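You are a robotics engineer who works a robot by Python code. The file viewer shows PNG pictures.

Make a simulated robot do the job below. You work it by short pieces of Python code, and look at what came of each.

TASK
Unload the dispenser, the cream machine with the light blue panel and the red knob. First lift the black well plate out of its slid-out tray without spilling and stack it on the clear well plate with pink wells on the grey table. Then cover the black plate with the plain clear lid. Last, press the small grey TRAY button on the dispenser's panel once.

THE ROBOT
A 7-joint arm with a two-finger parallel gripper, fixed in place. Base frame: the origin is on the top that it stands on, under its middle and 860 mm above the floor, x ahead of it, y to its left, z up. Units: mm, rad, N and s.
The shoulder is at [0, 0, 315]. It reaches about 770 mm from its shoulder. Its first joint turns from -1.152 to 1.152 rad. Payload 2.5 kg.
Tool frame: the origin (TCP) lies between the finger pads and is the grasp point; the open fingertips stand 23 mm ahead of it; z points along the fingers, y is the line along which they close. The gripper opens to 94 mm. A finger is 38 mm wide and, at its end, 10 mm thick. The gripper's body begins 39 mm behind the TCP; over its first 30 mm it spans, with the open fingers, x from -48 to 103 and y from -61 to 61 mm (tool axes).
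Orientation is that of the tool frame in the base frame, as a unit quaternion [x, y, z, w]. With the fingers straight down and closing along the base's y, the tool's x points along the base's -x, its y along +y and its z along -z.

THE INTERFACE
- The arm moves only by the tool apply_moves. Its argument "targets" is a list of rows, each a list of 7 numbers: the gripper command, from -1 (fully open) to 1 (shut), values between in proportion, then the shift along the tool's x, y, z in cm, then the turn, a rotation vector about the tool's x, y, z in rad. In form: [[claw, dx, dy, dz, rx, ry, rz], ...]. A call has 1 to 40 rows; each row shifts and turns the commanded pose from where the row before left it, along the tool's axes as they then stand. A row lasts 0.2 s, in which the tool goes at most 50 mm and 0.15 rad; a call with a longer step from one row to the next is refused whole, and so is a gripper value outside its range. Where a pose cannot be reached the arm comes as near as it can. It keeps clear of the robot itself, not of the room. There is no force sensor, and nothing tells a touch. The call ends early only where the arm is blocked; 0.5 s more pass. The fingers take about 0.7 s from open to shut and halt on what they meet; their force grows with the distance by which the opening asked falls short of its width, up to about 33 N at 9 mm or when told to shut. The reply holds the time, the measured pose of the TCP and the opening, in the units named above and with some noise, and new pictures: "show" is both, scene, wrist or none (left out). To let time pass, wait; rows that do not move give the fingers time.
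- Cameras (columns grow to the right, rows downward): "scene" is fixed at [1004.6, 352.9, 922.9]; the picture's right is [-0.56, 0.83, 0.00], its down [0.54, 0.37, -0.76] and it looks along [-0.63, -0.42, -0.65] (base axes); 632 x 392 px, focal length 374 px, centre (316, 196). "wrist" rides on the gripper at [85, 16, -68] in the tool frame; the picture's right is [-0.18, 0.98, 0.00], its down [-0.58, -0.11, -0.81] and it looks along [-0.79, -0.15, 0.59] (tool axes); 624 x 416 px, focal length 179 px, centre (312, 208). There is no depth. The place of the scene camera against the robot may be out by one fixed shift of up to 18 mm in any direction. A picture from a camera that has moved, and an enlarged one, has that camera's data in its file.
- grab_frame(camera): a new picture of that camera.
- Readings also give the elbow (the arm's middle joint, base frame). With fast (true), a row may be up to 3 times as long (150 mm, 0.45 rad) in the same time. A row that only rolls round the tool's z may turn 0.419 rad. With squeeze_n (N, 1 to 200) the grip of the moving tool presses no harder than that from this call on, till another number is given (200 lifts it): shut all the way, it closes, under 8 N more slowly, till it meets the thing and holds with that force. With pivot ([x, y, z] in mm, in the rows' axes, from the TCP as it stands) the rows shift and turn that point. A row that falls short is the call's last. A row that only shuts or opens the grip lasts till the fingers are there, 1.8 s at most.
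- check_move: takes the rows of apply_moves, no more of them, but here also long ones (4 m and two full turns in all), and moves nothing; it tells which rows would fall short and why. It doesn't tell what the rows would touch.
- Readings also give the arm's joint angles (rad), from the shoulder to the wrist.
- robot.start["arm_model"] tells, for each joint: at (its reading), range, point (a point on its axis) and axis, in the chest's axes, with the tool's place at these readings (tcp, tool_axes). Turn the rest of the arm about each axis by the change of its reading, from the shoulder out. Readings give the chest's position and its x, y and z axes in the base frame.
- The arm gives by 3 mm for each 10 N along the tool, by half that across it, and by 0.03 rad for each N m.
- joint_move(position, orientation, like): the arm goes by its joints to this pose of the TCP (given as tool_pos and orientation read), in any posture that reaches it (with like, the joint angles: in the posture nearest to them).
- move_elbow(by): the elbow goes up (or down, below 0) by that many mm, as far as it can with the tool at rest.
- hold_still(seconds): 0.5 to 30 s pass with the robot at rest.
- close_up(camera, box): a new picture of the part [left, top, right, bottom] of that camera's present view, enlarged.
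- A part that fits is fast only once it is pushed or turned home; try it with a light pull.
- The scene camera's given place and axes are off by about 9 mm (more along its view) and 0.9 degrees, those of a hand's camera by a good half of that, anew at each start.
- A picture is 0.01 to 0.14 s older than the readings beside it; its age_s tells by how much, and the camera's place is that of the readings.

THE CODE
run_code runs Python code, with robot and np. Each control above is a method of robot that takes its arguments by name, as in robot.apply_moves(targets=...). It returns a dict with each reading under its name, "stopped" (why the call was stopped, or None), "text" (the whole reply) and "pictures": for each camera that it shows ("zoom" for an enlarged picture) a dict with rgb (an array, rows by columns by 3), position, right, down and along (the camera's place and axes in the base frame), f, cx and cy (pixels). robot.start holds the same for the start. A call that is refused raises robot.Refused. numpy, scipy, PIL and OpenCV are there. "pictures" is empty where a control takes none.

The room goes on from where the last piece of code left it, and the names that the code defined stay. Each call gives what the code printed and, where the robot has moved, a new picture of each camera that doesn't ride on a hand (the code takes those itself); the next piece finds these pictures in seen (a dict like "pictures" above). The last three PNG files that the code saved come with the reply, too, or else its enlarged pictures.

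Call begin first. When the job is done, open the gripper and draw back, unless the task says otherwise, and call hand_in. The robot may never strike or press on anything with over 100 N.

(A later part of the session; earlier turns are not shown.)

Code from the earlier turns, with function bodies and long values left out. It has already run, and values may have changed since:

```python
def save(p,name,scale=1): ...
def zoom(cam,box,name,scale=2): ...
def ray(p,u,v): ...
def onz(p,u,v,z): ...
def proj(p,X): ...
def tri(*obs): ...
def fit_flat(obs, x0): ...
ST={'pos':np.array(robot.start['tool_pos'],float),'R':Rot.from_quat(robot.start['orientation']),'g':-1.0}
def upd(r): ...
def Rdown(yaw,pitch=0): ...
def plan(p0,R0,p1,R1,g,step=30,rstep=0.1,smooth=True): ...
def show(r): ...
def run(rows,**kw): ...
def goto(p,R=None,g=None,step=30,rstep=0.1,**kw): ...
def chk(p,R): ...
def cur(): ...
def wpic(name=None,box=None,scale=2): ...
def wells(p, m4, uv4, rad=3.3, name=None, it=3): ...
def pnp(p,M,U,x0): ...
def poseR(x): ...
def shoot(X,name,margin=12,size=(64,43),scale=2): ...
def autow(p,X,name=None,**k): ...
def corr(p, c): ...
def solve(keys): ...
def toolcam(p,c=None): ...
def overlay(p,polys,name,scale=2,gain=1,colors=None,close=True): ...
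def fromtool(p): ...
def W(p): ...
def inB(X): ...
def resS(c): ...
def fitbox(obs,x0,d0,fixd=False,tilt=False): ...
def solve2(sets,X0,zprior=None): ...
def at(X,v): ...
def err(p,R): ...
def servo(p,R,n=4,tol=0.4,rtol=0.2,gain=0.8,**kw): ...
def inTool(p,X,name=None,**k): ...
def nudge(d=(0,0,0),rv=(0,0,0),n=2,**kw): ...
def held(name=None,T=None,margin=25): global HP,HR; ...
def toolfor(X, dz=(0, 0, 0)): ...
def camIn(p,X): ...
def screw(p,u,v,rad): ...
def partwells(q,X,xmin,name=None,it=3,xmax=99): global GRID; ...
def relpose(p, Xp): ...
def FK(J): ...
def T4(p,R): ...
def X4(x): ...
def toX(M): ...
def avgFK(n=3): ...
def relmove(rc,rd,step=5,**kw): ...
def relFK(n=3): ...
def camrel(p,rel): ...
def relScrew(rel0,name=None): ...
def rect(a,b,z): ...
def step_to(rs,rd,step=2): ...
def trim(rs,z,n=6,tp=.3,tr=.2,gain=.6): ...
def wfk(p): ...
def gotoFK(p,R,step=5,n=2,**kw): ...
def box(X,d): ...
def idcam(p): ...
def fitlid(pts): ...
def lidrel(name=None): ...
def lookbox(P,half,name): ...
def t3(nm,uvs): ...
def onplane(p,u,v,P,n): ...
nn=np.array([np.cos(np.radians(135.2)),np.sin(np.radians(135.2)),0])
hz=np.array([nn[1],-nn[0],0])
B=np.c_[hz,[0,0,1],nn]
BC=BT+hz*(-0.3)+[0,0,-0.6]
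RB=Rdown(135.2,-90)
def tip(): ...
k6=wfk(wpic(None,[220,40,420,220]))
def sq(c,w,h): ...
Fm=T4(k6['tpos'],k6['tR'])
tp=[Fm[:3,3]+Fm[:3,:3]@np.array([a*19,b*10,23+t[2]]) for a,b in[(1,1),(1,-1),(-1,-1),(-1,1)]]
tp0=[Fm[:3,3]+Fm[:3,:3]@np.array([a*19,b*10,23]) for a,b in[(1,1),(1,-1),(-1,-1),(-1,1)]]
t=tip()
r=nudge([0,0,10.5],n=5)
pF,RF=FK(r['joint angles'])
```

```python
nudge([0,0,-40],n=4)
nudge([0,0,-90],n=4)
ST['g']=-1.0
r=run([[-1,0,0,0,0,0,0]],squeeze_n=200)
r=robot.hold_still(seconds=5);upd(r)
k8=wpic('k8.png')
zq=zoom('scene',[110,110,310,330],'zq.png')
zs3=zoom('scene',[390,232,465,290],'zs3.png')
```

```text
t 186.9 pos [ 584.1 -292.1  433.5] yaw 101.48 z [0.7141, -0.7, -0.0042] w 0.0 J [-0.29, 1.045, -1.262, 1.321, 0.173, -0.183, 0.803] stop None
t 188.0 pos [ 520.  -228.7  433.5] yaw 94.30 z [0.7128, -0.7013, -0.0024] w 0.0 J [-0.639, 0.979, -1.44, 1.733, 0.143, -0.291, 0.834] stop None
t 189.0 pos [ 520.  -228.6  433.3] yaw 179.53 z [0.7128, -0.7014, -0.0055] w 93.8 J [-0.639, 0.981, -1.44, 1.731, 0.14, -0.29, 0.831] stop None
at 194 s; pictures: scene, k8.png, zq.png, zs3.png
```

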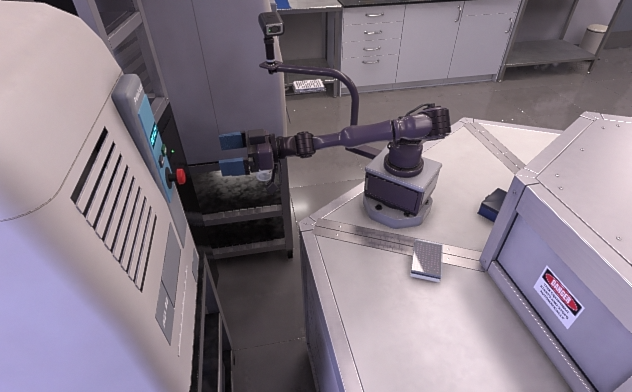

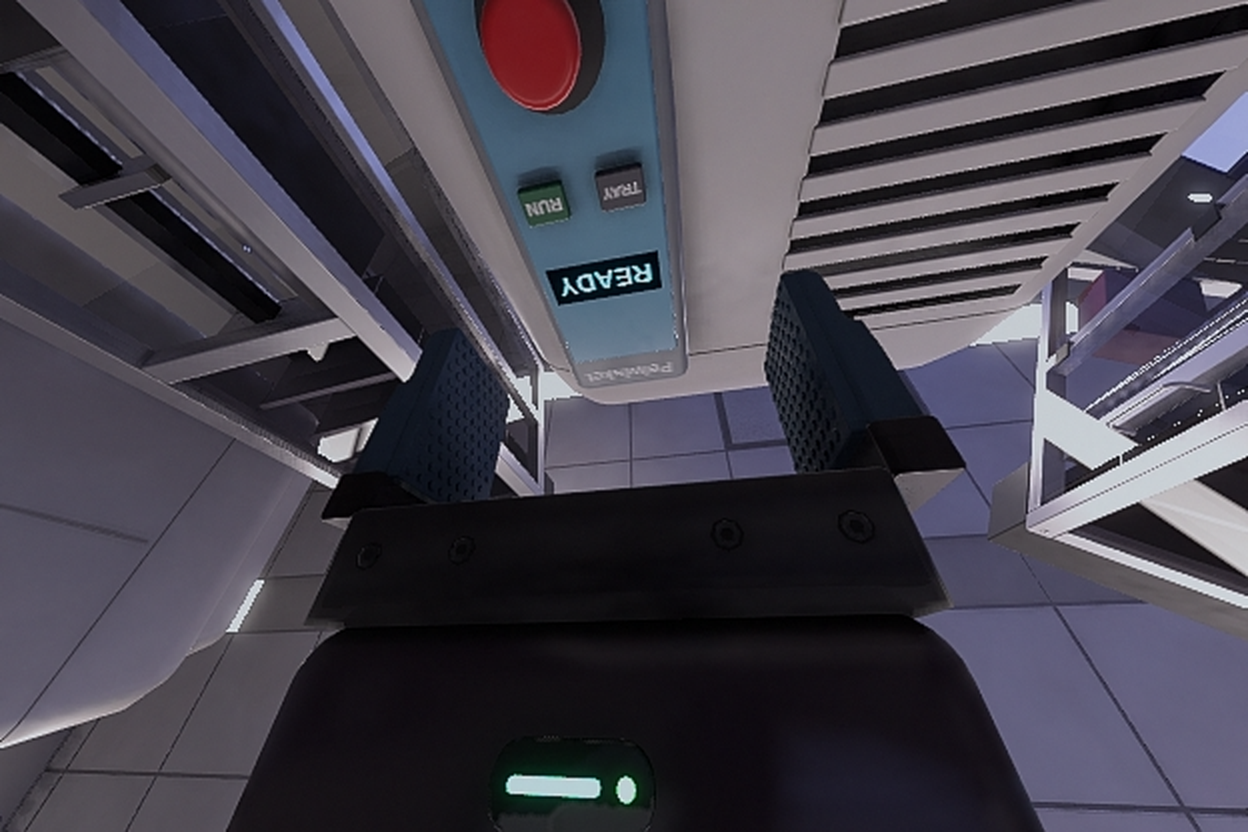

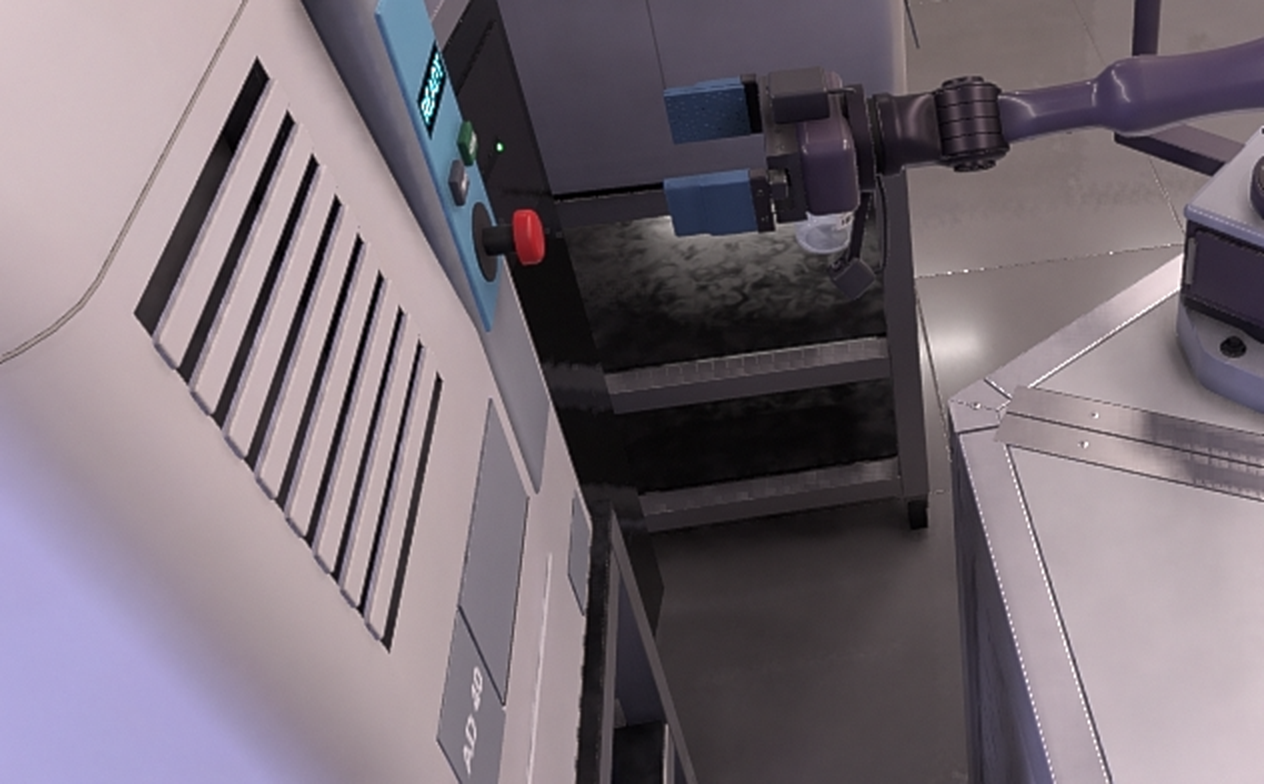

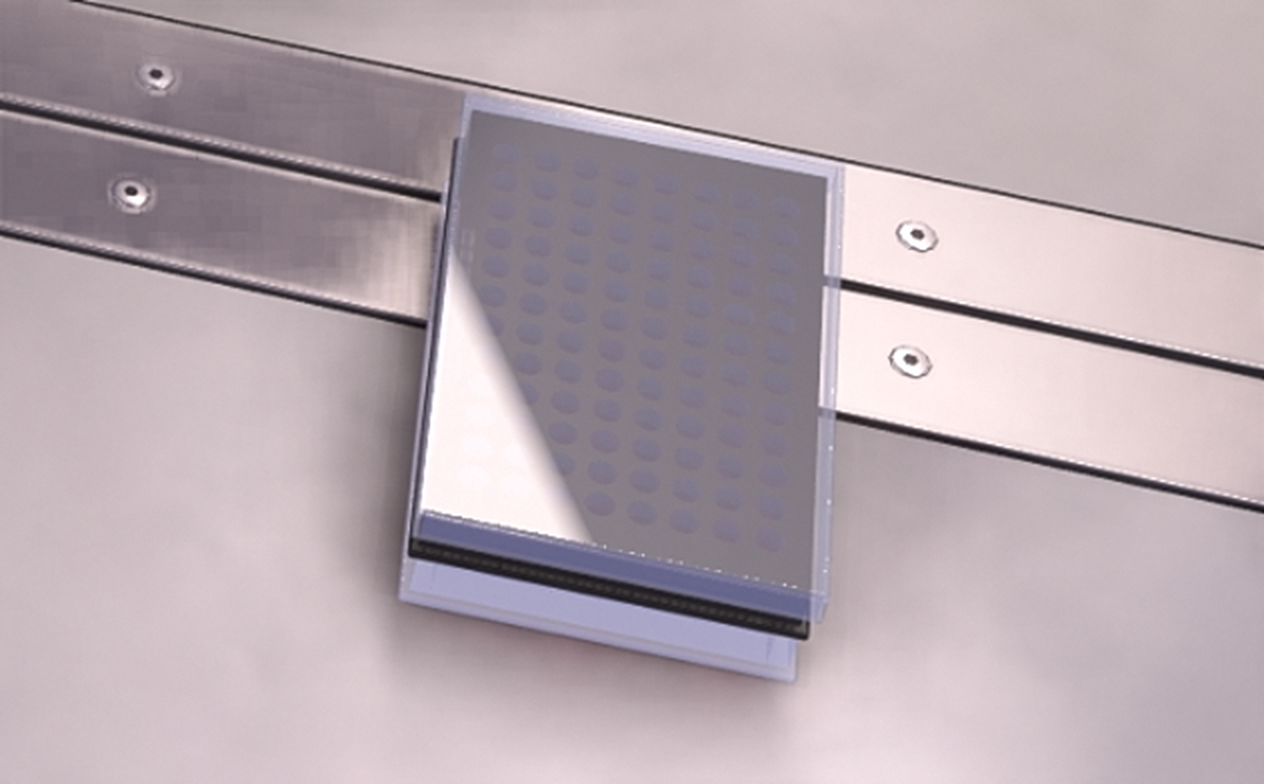

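Request:
hand_in()

```text
Handed in.
```

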